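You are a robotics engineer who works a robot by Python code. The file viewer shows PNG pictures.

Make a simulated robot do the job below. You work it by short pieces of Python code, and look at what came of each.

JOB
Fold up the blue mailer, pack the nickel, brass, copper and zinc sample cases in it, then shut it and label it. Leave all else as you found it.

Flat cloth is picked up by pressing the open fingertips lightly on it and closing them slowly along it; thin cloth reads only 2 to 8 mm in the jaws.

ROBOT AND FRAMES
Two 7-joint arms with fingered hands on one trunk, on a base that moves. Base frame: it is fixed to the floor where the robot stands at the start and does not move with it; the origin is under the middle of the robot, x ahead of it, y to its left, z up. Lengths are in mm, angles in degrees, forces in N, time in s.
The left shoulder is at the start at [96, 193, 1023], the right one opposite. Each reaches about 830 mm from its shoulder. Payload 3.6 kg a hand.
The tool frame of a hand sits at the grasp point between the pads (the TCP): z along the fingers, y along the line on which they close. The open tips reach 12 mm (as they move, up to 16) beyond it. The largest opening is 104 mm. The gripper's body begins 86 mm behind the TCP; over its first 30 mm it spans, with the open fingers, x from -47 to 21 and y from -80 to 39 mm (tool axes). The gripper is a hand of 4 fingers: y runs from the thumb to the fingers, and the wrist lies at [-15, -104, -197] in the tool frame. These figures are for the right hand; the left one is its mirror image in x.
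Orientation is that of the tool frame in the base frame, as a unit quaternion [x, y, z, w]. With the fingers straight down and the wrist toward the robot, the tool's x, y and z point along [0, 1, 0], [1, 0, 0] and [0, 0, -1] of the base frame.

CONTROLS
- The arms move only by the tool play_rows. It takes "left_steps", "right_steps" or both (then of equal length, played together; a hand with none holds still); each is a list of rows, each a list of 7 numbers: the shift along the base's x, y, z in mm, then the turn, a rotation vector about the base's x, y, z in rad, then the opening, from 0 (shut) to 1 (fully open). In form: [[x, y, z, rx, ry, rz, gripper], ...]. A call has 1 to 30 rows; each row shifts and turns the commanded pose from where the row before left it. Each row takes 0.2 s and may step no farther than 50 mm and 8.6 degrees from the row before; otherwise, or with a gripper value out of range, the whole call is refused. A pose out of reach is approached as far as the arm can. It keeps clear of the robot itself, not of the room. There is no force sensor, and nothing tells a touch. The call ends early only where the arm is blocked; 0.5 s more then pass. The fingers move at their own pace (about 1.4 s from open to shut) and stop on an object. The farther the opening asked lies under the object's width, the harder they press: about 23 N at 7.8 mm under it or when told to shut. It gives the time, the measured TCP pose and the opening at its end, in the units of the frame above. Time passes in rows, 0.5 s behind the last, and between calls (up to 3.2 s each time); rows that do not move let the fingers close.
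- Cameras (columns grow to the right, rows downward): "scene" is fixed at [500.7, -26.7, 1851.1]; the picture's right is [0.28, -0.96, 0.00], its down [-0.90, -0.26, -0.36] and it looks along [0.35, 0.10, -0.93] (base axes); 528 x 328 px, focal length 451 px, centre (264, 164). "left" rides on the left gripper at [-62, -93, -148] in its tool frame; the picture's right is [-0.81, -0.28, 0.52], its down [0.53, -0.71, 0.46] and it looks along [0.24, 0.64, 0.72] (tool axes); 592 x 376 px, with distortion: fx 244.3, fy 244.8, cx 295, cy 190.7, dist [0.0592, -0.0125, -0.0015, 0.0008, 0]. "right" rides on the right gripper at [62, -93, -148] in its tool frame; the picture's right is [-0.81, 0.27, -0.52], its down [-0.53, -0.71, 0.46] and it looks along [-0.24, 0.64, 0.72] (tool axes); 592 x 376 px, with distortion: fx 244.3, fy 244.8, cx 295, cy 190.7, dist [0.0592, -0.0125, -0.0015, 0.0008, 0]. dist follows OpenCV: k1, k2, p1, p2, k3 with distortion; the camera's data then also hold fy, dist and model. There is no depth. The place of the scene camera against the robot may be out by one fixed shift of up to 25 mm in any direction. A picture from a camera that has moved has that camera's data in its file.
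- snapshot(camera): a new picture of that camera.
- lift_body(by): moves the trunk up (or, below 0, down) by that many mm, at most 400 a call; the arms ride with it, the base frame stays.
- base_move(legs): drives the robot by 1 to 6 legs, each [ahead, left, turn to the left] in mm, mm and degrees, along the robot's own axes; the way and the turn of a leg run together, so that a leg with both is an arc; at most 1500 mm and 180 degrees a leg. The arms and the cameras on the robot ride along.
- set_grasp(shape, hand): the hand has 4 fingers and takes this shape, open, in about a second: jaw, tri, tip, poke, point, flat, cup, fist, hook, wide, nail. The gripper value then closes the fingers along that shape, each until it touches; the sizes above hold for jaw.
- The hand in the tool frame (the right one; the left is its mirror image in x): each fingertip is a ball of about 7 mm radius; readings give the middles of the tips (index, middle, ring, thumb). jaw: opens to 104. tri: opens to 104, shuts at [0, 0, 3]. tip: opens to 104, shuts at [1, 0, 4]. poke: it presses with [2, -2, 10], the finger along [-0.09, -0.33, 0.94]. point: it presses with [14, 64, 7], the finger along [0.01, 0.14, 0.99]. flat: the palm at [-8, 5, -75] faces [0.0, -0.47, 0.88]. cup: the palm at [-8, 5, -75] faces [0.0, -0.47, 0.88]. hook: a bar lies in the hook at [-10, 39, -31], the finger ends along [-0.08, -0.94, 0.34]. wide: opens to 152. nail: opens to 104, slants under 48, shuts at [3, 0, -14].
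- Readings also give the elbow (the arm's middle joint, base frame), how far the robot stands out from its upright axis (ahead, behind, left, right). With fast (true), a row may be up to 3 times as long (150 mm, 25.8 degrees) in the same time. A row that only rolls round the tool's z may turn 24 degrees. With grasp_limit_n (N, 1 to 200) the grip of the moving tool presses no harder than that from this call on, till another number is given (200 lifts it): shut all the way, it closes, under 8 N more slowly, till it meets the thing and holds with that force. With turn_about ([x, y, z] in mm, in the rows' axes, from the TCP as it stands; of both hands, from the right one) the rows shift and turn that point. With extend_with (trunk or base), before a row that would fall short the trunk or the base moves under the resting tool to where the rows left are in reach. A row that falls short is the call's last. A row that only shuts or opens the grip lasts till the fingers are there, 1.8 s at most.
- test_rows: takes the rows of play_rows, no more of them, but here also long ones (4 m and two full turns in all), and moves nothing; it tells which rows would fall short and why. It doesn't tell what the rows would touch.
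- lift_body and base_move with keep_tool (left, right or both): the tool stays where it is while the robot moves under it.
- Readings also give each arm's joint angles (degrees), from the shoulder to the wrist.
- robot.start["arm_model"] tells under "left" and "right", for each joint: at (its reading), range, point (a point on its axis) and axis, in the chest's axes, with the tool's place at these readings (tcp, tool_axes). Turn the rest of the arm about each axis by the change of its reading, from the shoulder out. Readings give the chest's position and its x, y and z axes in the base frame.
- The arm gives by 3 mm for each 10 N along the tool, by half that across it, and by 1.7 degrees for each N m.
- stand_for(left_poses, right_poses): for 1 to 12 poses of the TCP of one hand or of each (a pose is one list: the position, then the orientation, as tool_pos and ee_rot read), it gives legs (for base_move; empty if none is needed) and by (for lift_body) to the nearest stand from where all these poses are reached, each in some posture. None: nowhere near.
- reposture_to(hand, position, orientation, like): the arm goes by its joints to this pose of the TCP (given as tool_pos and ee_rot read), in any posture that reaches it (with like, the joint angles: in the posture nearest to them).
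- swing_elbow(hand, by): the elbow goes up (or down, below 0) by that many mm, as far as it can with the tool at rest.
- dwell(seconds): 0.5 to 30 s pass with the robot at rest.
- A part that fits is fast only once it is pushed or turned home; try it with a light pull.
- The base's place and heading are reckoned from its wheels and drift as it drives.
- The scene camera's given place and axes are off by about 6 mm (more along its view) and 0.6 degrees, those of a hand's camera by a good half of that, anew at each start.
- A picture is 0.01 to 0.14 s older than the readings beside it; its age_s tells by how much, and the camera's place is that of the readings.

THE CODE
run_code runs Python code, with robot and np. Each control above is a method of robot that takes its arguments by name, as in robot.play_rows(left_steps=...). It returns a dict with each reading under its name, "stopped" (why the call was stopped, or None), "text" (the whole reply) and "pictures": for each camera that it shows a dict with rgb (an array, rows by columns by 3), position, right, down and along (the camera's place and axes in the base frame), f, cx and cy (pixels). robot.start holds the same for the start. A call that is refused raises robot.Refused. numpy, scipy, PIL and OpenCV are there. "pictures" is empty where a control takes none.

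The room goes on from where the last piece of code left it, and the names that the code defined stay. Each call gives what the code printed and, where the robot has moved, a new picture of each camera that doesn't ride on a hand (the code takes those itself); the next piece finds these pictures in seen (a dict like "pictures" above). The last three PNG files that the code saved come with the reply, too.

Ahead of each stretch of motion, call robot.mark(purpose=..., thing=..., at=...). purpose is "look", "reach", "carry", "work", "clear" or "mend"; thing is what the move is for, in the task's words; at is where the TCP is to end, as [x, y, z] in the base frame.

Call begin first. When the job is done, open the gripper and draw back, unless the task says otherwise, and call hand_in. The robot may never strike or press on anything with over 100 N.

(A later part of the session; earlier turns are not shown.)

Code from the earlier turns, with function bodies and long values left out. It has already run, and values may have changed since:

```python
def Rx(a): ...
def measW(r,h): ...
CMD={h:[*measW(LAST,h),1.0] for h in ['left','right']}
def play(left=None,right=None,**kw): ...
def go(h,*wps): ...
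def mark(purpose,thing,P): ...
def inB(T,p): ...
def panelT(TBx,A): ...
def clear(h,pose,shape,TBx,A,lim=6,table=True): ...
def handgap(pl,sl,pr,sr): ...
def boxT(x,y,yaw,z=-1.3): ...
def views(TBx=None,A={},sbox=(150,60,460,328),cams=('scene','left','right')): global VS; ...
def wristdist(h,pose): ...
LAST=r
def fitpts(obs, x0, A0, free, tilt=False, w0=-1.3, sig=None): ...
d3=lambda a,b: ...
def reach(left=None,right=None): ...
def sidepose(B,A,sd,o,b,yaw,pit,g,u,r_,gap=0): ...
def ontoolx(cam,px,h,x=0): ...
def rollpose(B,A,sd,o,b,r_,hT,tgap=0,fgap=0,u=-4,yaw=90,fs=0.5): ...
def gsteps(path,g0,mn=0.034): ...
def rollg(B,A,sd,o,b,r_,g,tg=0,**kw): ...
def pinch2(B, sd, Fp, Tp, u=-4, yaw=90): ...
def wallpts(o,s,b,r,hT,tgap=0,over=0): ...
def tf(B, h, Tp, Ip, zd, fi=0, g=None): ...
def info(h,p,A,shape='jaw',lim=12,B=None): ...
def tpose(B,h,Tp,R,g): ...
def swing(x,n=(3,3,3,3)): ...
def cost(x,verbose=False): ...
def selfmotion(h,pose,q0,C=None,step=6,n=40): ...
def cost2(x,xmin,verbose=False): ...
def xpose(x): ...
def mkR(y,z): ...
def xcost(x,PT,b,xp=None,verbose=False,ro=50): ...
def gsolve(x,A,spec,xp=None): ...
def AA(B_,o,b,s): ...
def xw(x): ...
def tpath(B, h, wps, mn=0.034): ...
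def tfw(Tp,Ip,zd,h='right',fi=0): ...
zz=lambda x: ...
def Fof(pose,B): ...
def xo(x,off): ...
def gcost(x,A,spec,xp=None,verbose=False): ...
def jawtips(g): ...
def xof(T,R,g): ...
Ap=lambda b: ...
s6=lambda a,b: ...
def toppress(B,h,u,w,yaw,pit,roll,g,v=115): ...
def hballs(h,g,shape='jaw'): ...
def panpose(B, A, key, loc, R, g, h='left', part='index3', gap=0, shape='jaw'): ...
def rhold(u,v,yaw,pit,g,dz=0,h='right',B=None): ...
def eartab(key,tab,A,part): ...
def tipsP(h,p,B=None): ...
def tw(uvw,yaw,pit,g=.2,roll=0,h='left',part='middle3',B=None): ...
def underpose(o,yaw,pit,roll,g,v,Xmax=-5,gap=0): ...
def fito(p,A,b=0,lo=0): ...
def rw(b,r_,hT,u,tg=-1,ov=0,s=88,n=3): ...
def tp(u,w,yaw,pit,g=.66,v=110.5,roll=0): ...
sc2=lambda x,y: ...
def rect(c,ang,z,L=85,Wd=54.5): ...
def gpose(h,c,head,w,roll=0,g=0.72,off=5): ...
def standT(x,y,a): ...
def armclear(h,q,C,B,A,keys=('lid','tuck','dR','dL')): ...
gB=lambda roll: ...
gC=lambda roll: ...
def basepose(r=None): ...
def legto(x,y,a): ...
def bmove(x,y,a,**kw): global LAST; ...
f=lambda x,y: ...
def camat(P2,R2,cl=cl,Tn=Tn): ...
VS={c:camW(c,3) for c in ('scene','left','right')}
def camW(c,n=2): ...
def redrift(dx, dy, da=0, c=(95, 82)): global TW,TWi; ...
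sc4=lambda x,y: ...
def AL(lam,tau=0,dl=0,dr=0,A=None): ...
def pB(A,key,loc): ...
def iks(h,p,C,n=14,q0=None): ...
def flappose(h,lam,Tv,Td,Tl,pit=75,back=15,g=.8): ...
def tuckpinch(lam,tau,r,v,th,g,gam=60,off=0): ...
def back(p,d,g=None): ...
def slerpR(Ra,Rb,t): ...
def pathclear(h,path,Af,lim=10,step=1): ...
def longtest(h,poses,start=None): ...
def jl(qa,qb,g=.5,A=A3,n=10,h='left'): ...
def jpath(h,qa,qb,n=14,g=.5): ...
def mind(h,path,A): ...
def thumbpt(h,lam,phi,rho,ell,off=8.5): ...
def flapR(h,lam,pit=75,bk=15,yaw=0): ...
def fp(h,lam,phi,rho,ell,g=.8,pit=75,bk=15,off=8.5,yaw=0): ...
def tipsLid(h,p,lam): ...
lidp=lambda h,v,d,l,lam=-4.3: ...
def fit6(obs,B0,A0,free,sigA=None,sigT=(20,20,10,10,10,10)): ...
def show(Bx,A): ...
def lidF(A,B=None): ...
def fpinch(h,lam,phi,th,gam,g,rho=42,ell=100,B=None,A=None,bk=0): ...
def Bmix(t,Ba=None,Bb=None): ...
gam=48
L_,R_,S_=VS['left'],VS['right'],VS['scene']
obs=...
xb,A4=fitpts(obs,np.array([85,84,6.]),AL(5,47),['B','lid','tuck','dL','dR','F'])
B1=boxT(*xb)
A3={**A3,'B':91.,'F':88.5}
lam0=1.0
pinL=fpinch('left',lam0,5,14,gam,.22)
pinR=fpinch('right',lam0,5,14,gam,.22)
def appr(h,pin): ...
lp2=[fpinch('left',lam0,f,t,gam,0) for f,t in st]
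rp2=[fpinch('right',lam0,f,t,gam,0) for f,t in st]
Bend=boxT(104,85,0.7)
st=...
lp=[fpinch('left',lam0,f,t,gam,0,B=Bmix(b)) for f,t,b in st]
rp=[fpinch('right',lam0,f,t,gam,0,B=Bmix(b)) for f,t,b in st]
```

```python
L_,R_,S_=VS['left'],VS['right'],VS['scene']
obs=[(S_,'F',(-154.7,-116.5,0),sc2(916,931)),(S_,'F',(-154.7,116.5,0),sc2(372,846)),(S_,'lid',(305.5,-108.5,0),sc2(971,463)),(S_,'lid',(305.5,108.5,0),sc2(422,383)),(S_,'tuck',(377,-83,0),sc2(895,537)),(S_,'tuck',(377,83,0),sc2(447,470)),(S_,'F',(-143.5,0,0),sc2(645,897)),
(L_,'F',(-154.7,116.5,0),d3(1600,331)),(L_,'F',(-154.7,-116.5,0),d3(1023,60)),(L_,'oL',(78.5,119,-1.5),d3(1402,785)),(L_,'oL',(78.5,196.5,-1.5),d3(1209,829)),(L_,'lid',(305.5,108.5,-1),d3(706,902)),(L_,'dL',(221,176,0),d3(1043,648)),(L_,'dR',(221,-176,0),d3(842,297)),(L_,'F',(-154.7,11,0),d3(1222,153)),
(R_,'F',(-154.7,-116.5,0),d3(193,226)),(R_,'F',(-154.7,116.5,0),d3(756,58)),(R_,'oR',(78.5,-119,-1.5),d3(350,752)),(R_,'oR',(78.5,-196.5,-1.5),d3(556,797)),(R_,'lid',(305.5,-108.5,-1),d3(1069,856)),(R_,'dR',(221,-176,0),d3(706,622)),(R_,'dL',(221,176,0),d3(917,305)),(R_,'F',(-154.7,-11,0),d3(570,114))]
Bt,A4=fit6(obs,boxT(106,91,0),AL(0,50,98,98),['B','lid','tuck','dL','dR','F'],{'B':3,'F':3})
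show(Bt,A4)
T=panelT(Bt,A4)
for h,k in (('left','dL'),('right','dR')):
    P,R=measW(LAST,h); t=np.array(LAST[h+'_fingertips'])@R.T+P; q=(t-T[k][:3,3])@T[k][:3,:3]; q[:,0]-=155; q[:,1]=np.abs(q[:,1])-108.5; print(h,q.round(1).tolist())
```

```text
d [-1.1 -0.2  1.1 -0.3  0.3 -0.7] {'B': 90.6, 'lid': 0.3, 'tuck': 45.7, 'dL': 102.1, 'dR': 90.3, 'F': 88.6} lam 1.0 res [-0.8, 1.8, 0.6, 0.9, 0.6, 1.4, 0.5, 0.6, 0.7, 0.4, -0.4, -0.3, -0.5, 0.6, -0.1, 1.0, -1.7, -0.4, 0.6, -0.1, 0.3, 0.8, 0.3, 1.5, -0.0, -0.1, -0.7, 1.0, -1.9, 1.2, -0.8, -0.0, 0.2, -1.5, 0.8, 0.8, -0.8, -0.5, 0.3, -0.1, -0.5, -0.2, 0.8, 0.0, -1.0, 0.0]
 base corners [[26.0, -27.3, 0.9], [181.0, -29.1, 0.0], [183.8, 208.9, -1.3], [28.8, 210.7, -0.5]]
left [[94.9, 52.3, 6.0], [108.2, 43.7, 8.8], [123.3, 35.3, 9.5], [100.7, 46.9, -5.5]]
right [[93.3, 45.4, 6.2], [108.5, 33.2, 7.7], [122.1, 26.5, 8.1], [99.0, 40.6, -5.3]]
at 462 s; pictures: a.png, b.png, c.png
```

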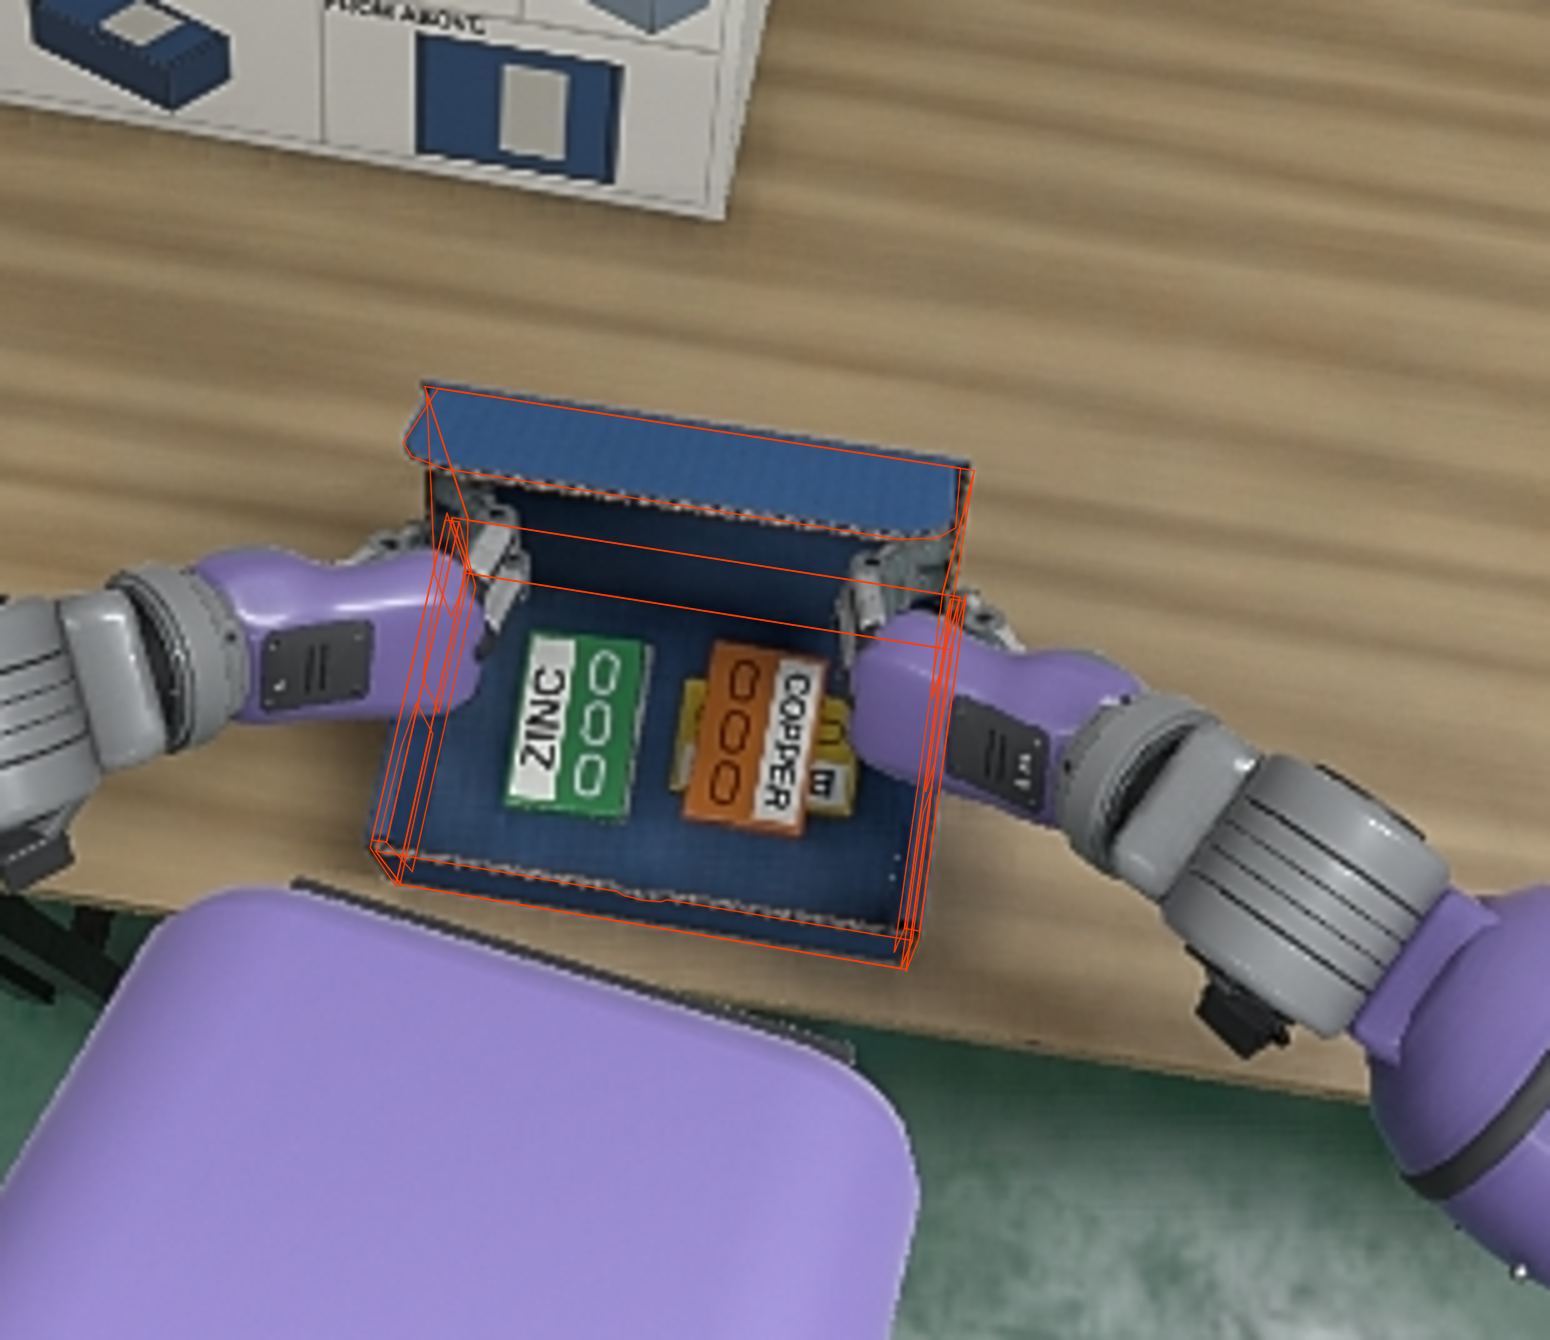

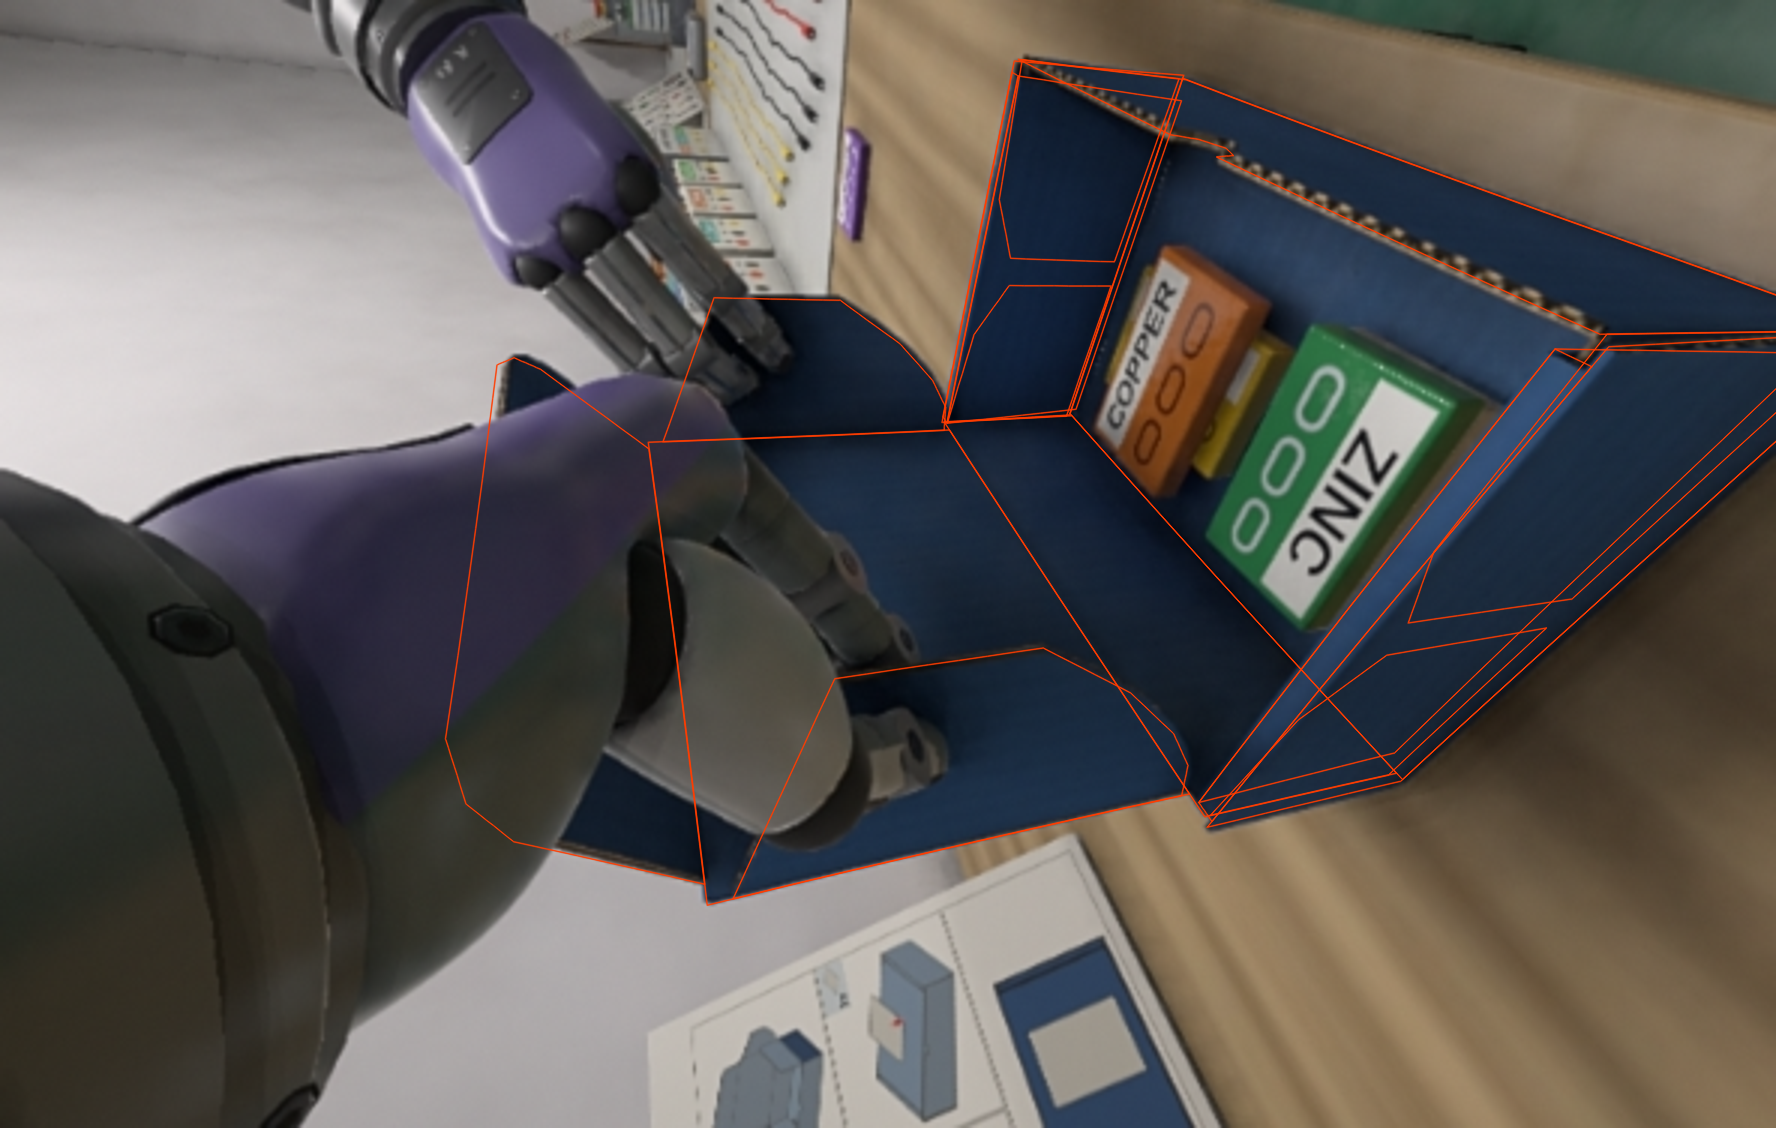

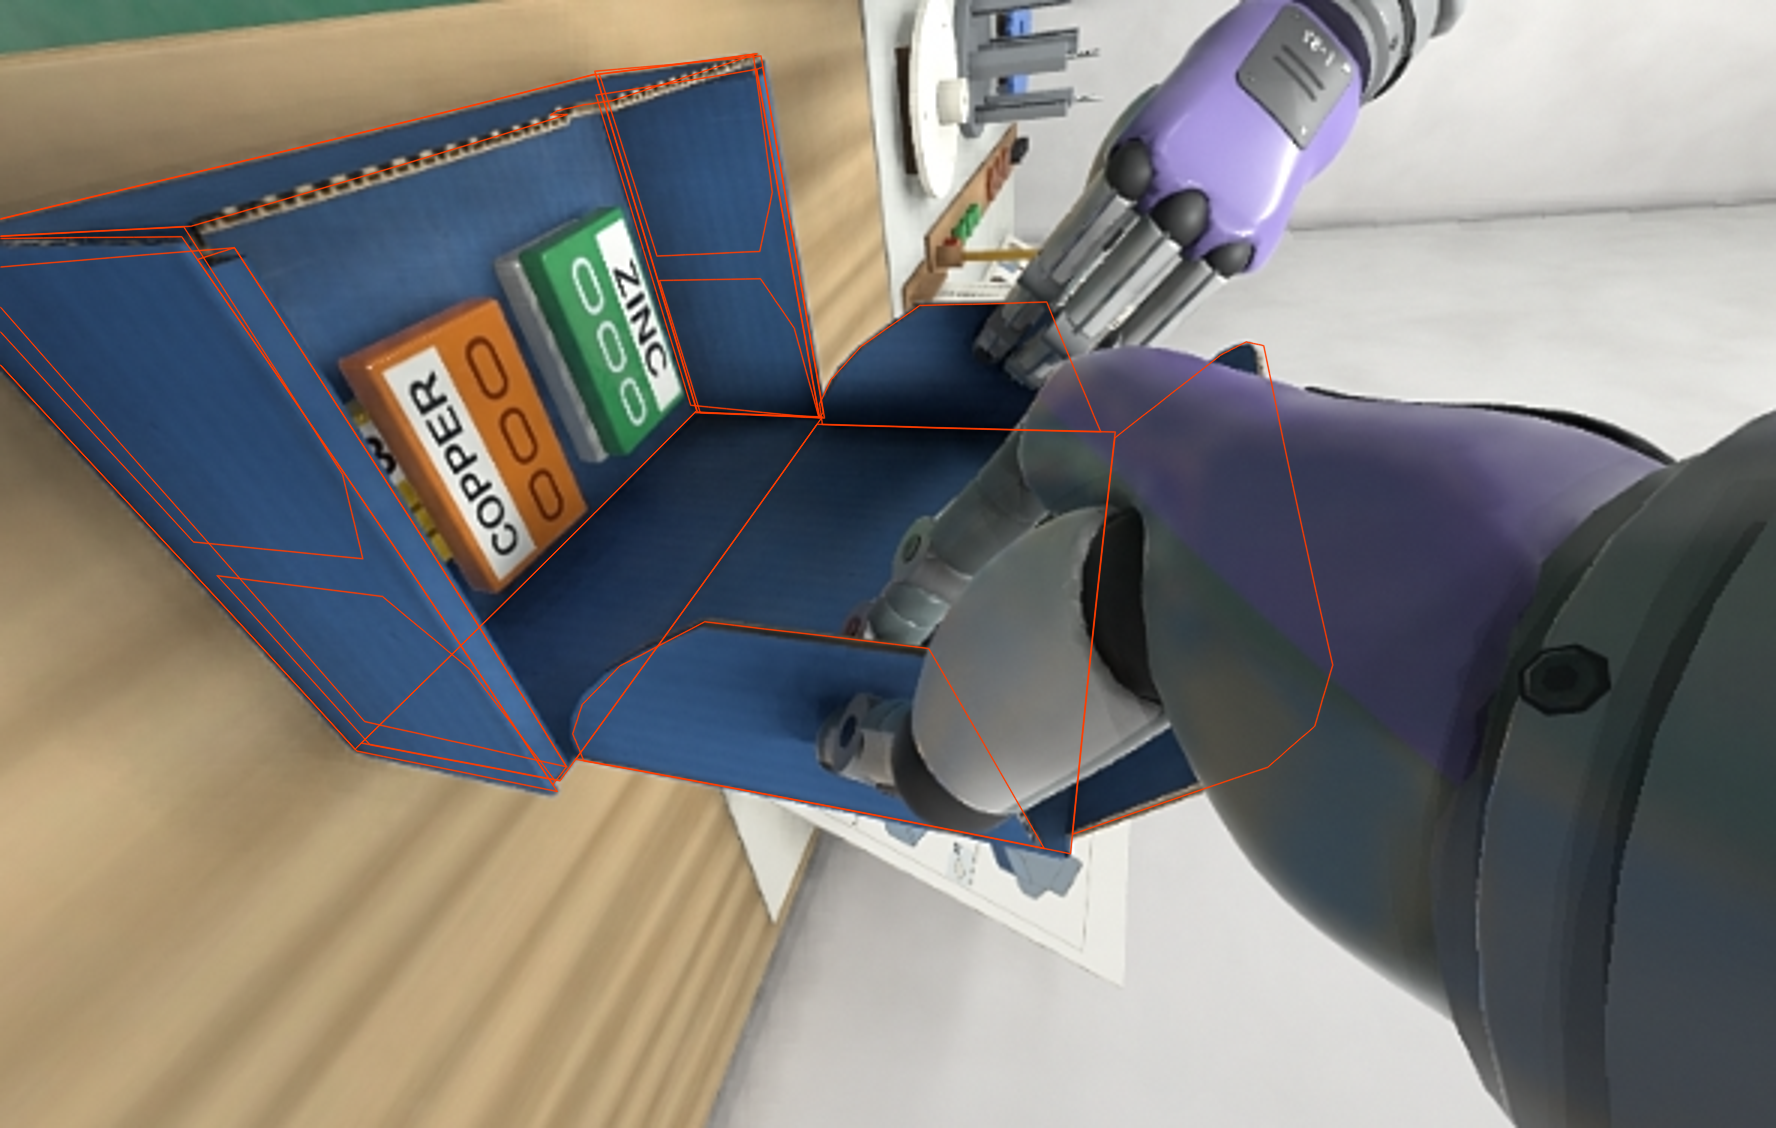

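```python
B1=boxT(104.9,90.8,-0.7); A3={**A3,'B':90.6,'F':88.6}
def carry(h,key,Tnow,Anew,Bnew=None,p0=None):
    p0=CMD[h] if p0 is None else p0
    D=panelT(B1 if Bnew is None else Bnew,Anew)[key]@np.linalg.inv(Tnow); return (inB(D,p0[0]),D[:3,:3]@p0[1],p0[2])
T0=panelT(B1,AL(1.0,46,102,90.3)); pL0=tuple(CMD['left']); pR0=tuple(CMD['right'])
st=[(1.5,102,92.5),(3,101.5,95.5),(5,101,98),(7,100.5,99.5),(8.5,100.5,100)]
lp=[carry('left','dL',T0['dL'],AL(l,46,a,b),p0=pL0) for l,a,b in st]; rp=[carry('right','dR',T0['dR'],AL(l,46,a,b),p0=pR0) for l,a,b in st]
more=[(l,100.5,100) for l in (15,22,29,36,43)]
print(reach(left=lp+[carry('left','dL',T0['dL'],AL(l,46,a,b),p0=pL0) for l,a,b in more],right=rp+[carry('right','dR',T0['dR'],AL(l,46,a,b),p0=pR0) for l,a,b in more]))
mark('work','lid of the blue mailer',lp[-1][0])
r=play(left=lp,right=rp)
views(B1,AL(8.5,46,100.5,100),sbox=(120,60,430,328))
```

```text
every row is in reach
t 463.5 stopped: None chest [334.3, 2.5, 1196.0]
left W [119.21 186.47 171.92] err [-1.21  0.92  1.51] [0.09 0.08 0.17] w 0.0 q [89.3, 68.9, -80.0, 135.8, -145.1, 29.6, 153.7] 
   tips [[-6.2, 2.0, 4.3], [9.8, 2.2, 2.1], [26.4, 0.6, -0.9], [-0.6, -10.6, 2.0]]
right W [123.75  -5.34 172.32] err [-0.86  0.82  1.01] [-0.01  0.01  0.02] w 0.0 q [68.0, 58.0, -57.2, 138.1, -153.9, 47.7, 157.1] 
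   tips [[4.8, 3.9, 3.6], [-12.2, 3.3, 2.8], [-27.0, 2.0, -1.5], [0.7, -8.8, 2.4]]
at 463 s; pictures: scene, a.png, b.png, c.png
```

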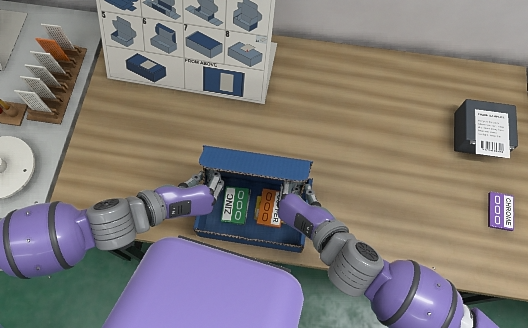

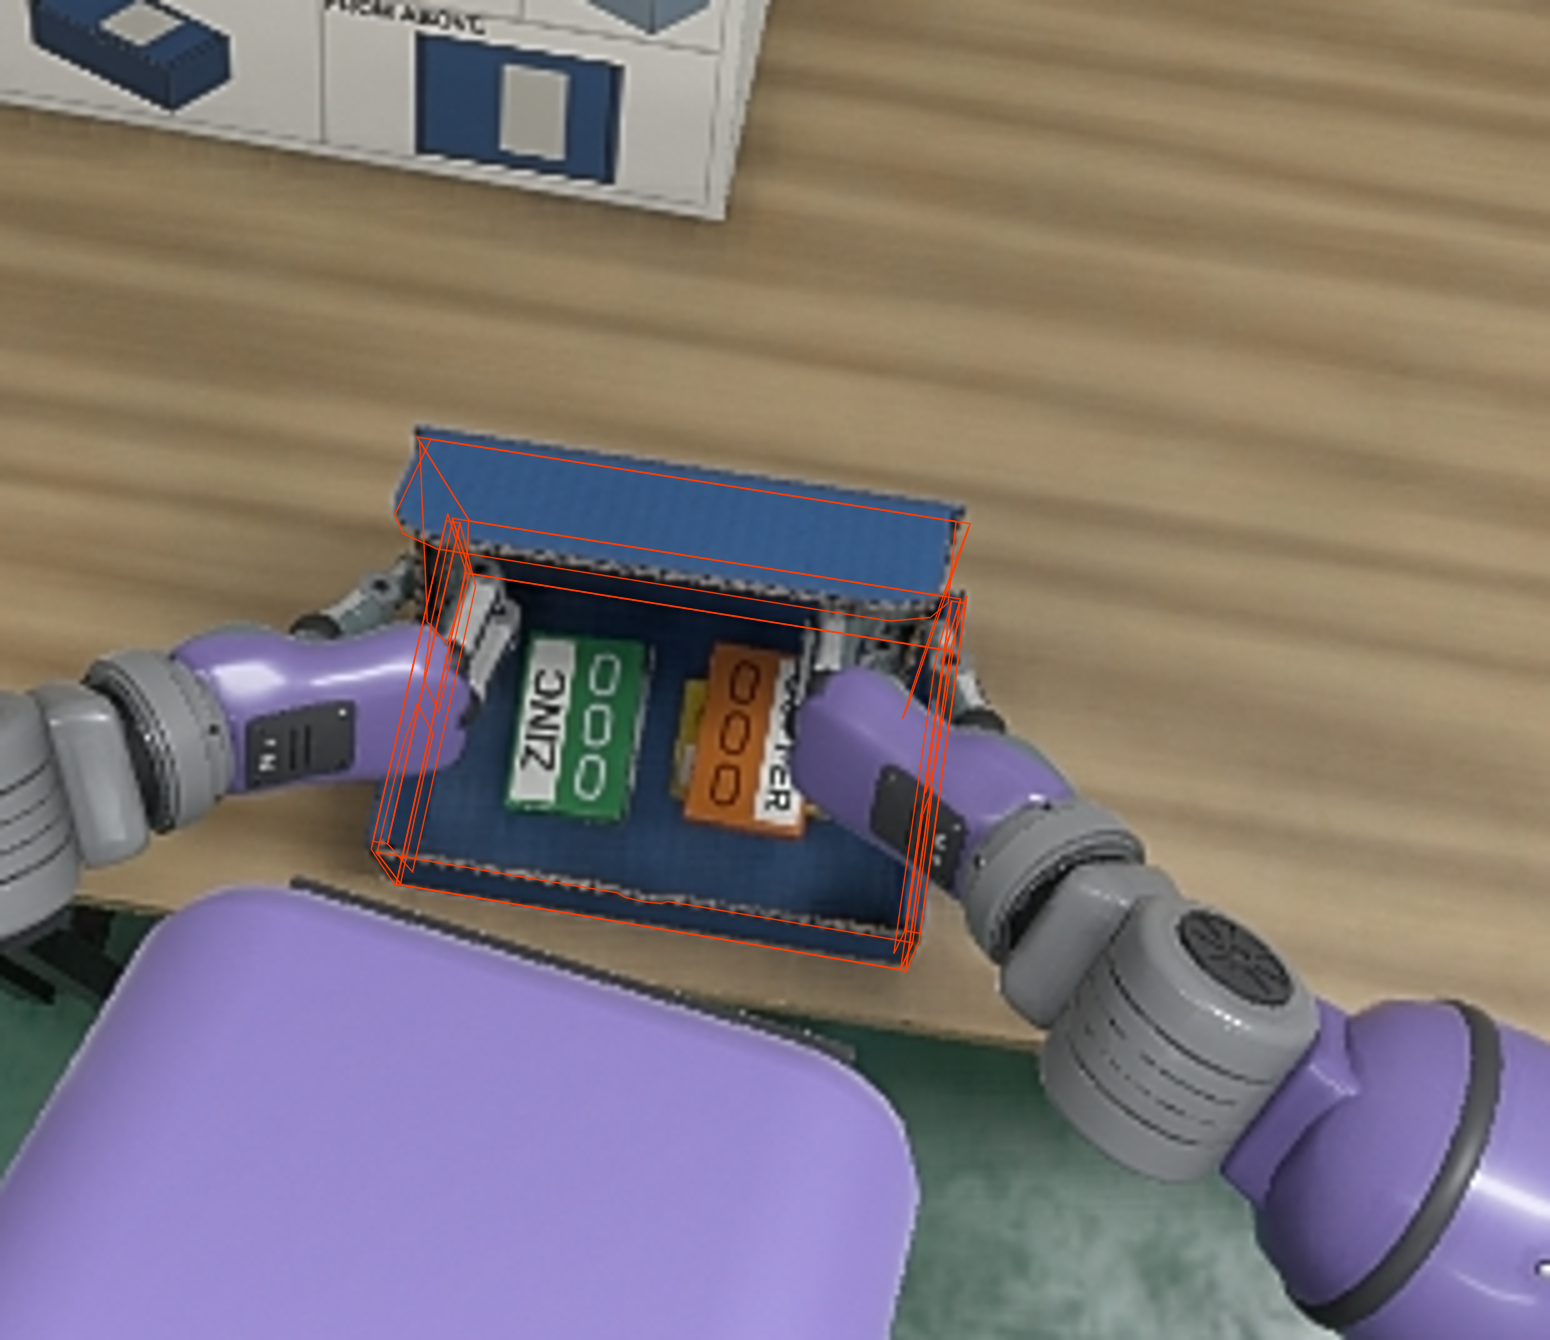

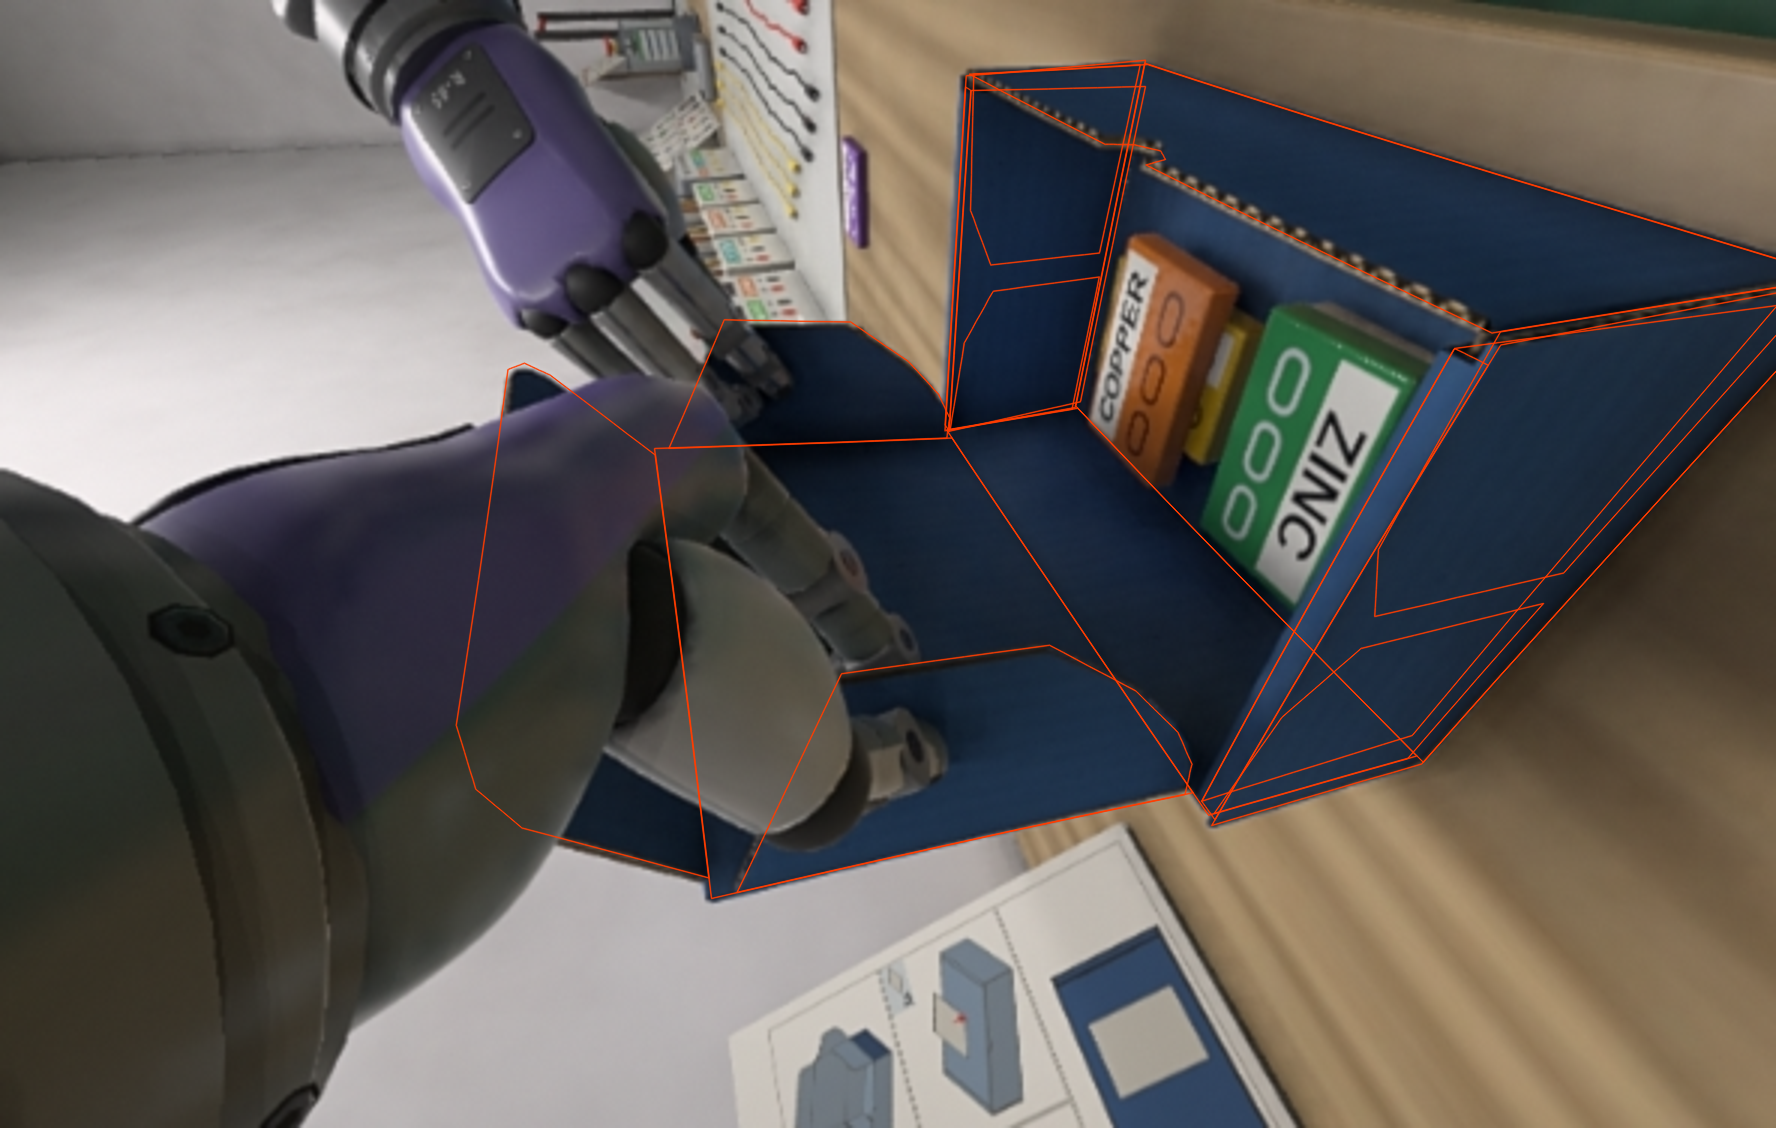

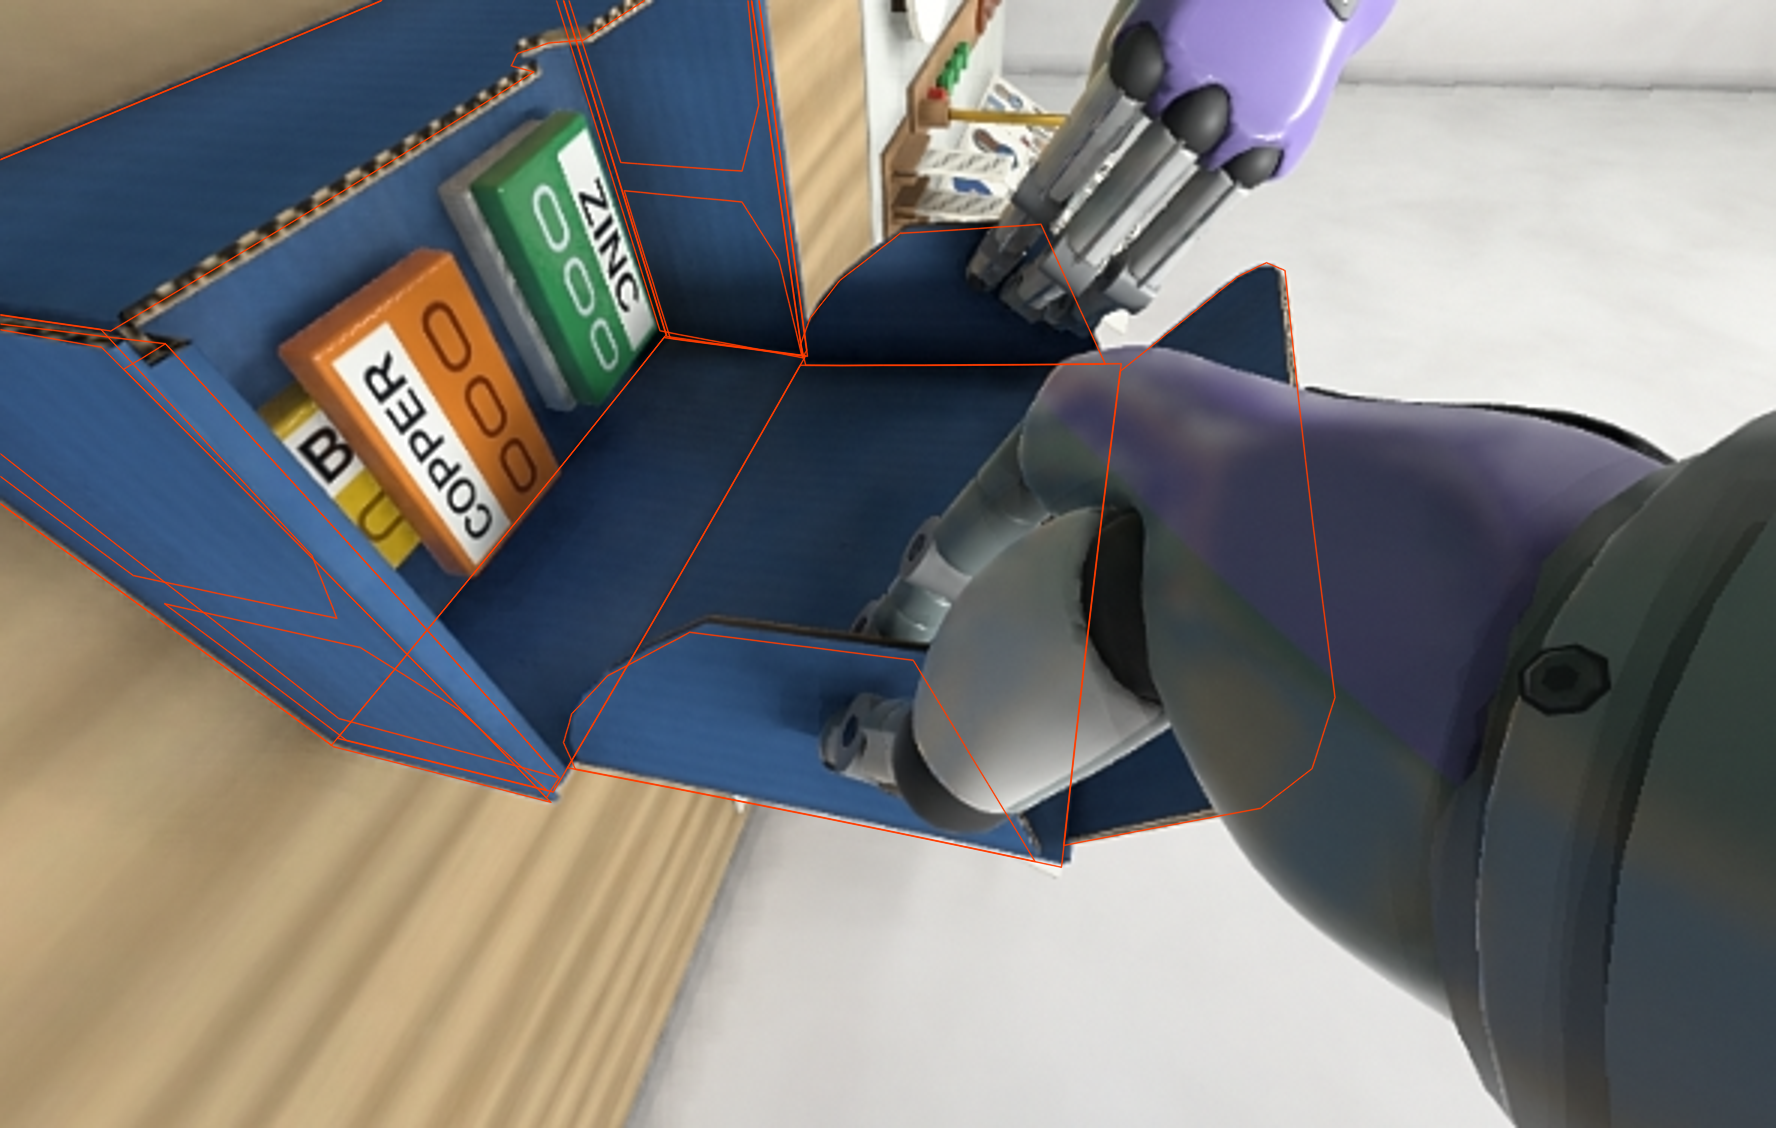

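```python
def rollp(l,a=100.,b=98.5): return carry('left','dL',T0['dL'],AL(l,46,a,b),p0=pL0),carry('right','dR',T0['dR'],AL(l,46,a,b),p0=pR0)
for l in (30,38,42,45,48):
    a,b=rollp(l)
    for h,p in (('left',a),('right',b)):
        for g in (0,.25):
            c=clear(h,(p[0],p[1],g),'jaw',B1,AL(l,46,100,100),lim=16); c.pop('dL' if h=='left' else 'dR',None); print(l,h,g,wristdist(h,p),c)
# the tuck's tip as it passes the rim
for tau in (100,105,110,114):
    for lam in np.arange(50,75,.25):
        t=pB(AL(lam,tau),'tuck',[377,0,0])
        if t[2]<=77.3: print(tau,lam,t.round(1)); break
print(pB(A3,'F',[-154.7,50,1.5]))
```

```text
30 left 0 273 {}
30 left 0.25 273 {}
30 right 0 268 {'lid': (14.6, 'ring3', 'in')}
30 right 0.25 268 {'lid': (14.2, 'ring3', 'in')}
38 left 0 291 {}
38 left 0.25 291 {}
38 right 0 288 {'lid': (14.6, 'ring3', 'in')}
38 right 0.25 288 {'lid': (14.2, 'ring3', 'in')}
42 left 0 304 {}
42 left 0.25 304 {}
42 right 0 302 {'lid': (14.6, 'ring3', 'in')}
42 right 0.25 302 {'lid': (14.2, 'ring3', 'in')}
45 left 0 314 {'F': (14.6, 'index1', 'out')}
45 left 0.25 314 {'F': (14.4, 'index1', 'out')}
45 right 0 313 {'lid': (14.6, 'ring3', 'in')}
45 right 0.25 313 {'lid': (14.2, 'ring3', 'in')}
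48 left 0 326 {'F': (6.6, 'index1', 'out'), 'eFL': (13.6, 'thball', 'out'), 'oL': (11.6, 'thball', 'out'), 'sL': (12.4, 'thball', 'out'), 'iL': (15.2, 'thball', 'in')}
48 left 0.25 326 {'F': (6.6, 'index1', 'out'), 'eFL': (15.7, 'thball', 'out'), 'oL': (13.4, 'thball', 'out'), 'sL': (14.5, 'thball', 'out')}
48 right 0 325 {'F': (12.0, 'index1', 'out'), 'lid': (14.6, 'ring3', 'in'), 'eFR': (13.8, 'thball', 'out'), 'oR': (11.9, 'thball', 'out'), 'sR': (12.2, 'thball', 'out'), 'iR': (14.5, 'thball', 'in')}
48 right 0.25 325 {'F': (12.2, 'index1', 'out'), 'lid': (14.2, 'ring3', 'in'), 'eFR': (15.1, 'thball', 'out'), 'oR': (12.9, 'thball', 'out'), 'sR': (13.6, 'thball', 'out')}
100 63.25 [-78.3   0.   76.8]
105 62.5 [-72.3   0.   77.2]
110 62.25 [-66.1   0.   76.7]
114 62.0 [-61.2   0.   76.8]
[-77.89  50.    77.21]
at 463 s; pictures: none, as the robot has not moved
```

```python
st=[(10.5,100.5,100),(14,100.5,99.5),(18.5,100,99),(23.5,100,98),(28.5,99,97),(33.5,98,96),(38,97,95),(41.5,96,94),(43.5,95,93),(44.5,95,93)]
ps=[rollp(*s) for s in st]; lp=[p[0] for p in ps]; rp=[p[1] for p in ps]
print(reach(left=lp,right=rp))
mark('work','lid of the blue mailer',lp[-1][0])
r=play(left=lp,right=rp)
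views(B1,AL(44,46,95,95),sbox=(120,60,430,328))
```

```text
every row is in reach
t 466.1 stopped: None chest [334.1, 2.4, 1195.6]
left W [ 75.66 192.07 114.52] err [-0.56  1.34 -0.5 ] [-0.14 -0.06  0.07] w 0.0 q [11.2, 50.9, -25.7, 129.1, -165.1, -0.4, 101.9] 
   tips [[-6.2, 2.0, 4.3], [9.8, 2.2, 2.1], [26.3, -1.1, -1.7], [-0.6, -10.6, 2.0]]
right W [ 78.25  -9.57 120.02] err [-0.25  1.13  0.47] [ 0.25 -0.12 -0.11] w 0.0 q [8.3, 39.1, -23.3, 129.7, -164.9, 3.1, 96.8] 
   tips [[4.8, 3.9, 3.6], [-12.2, 3.3, 2.8], [-26.8, 2.2, -1.1], [-0.2, -7.6, 2.1]]
at 466 s; pictures: scene, a.png, b.png, c.png
```

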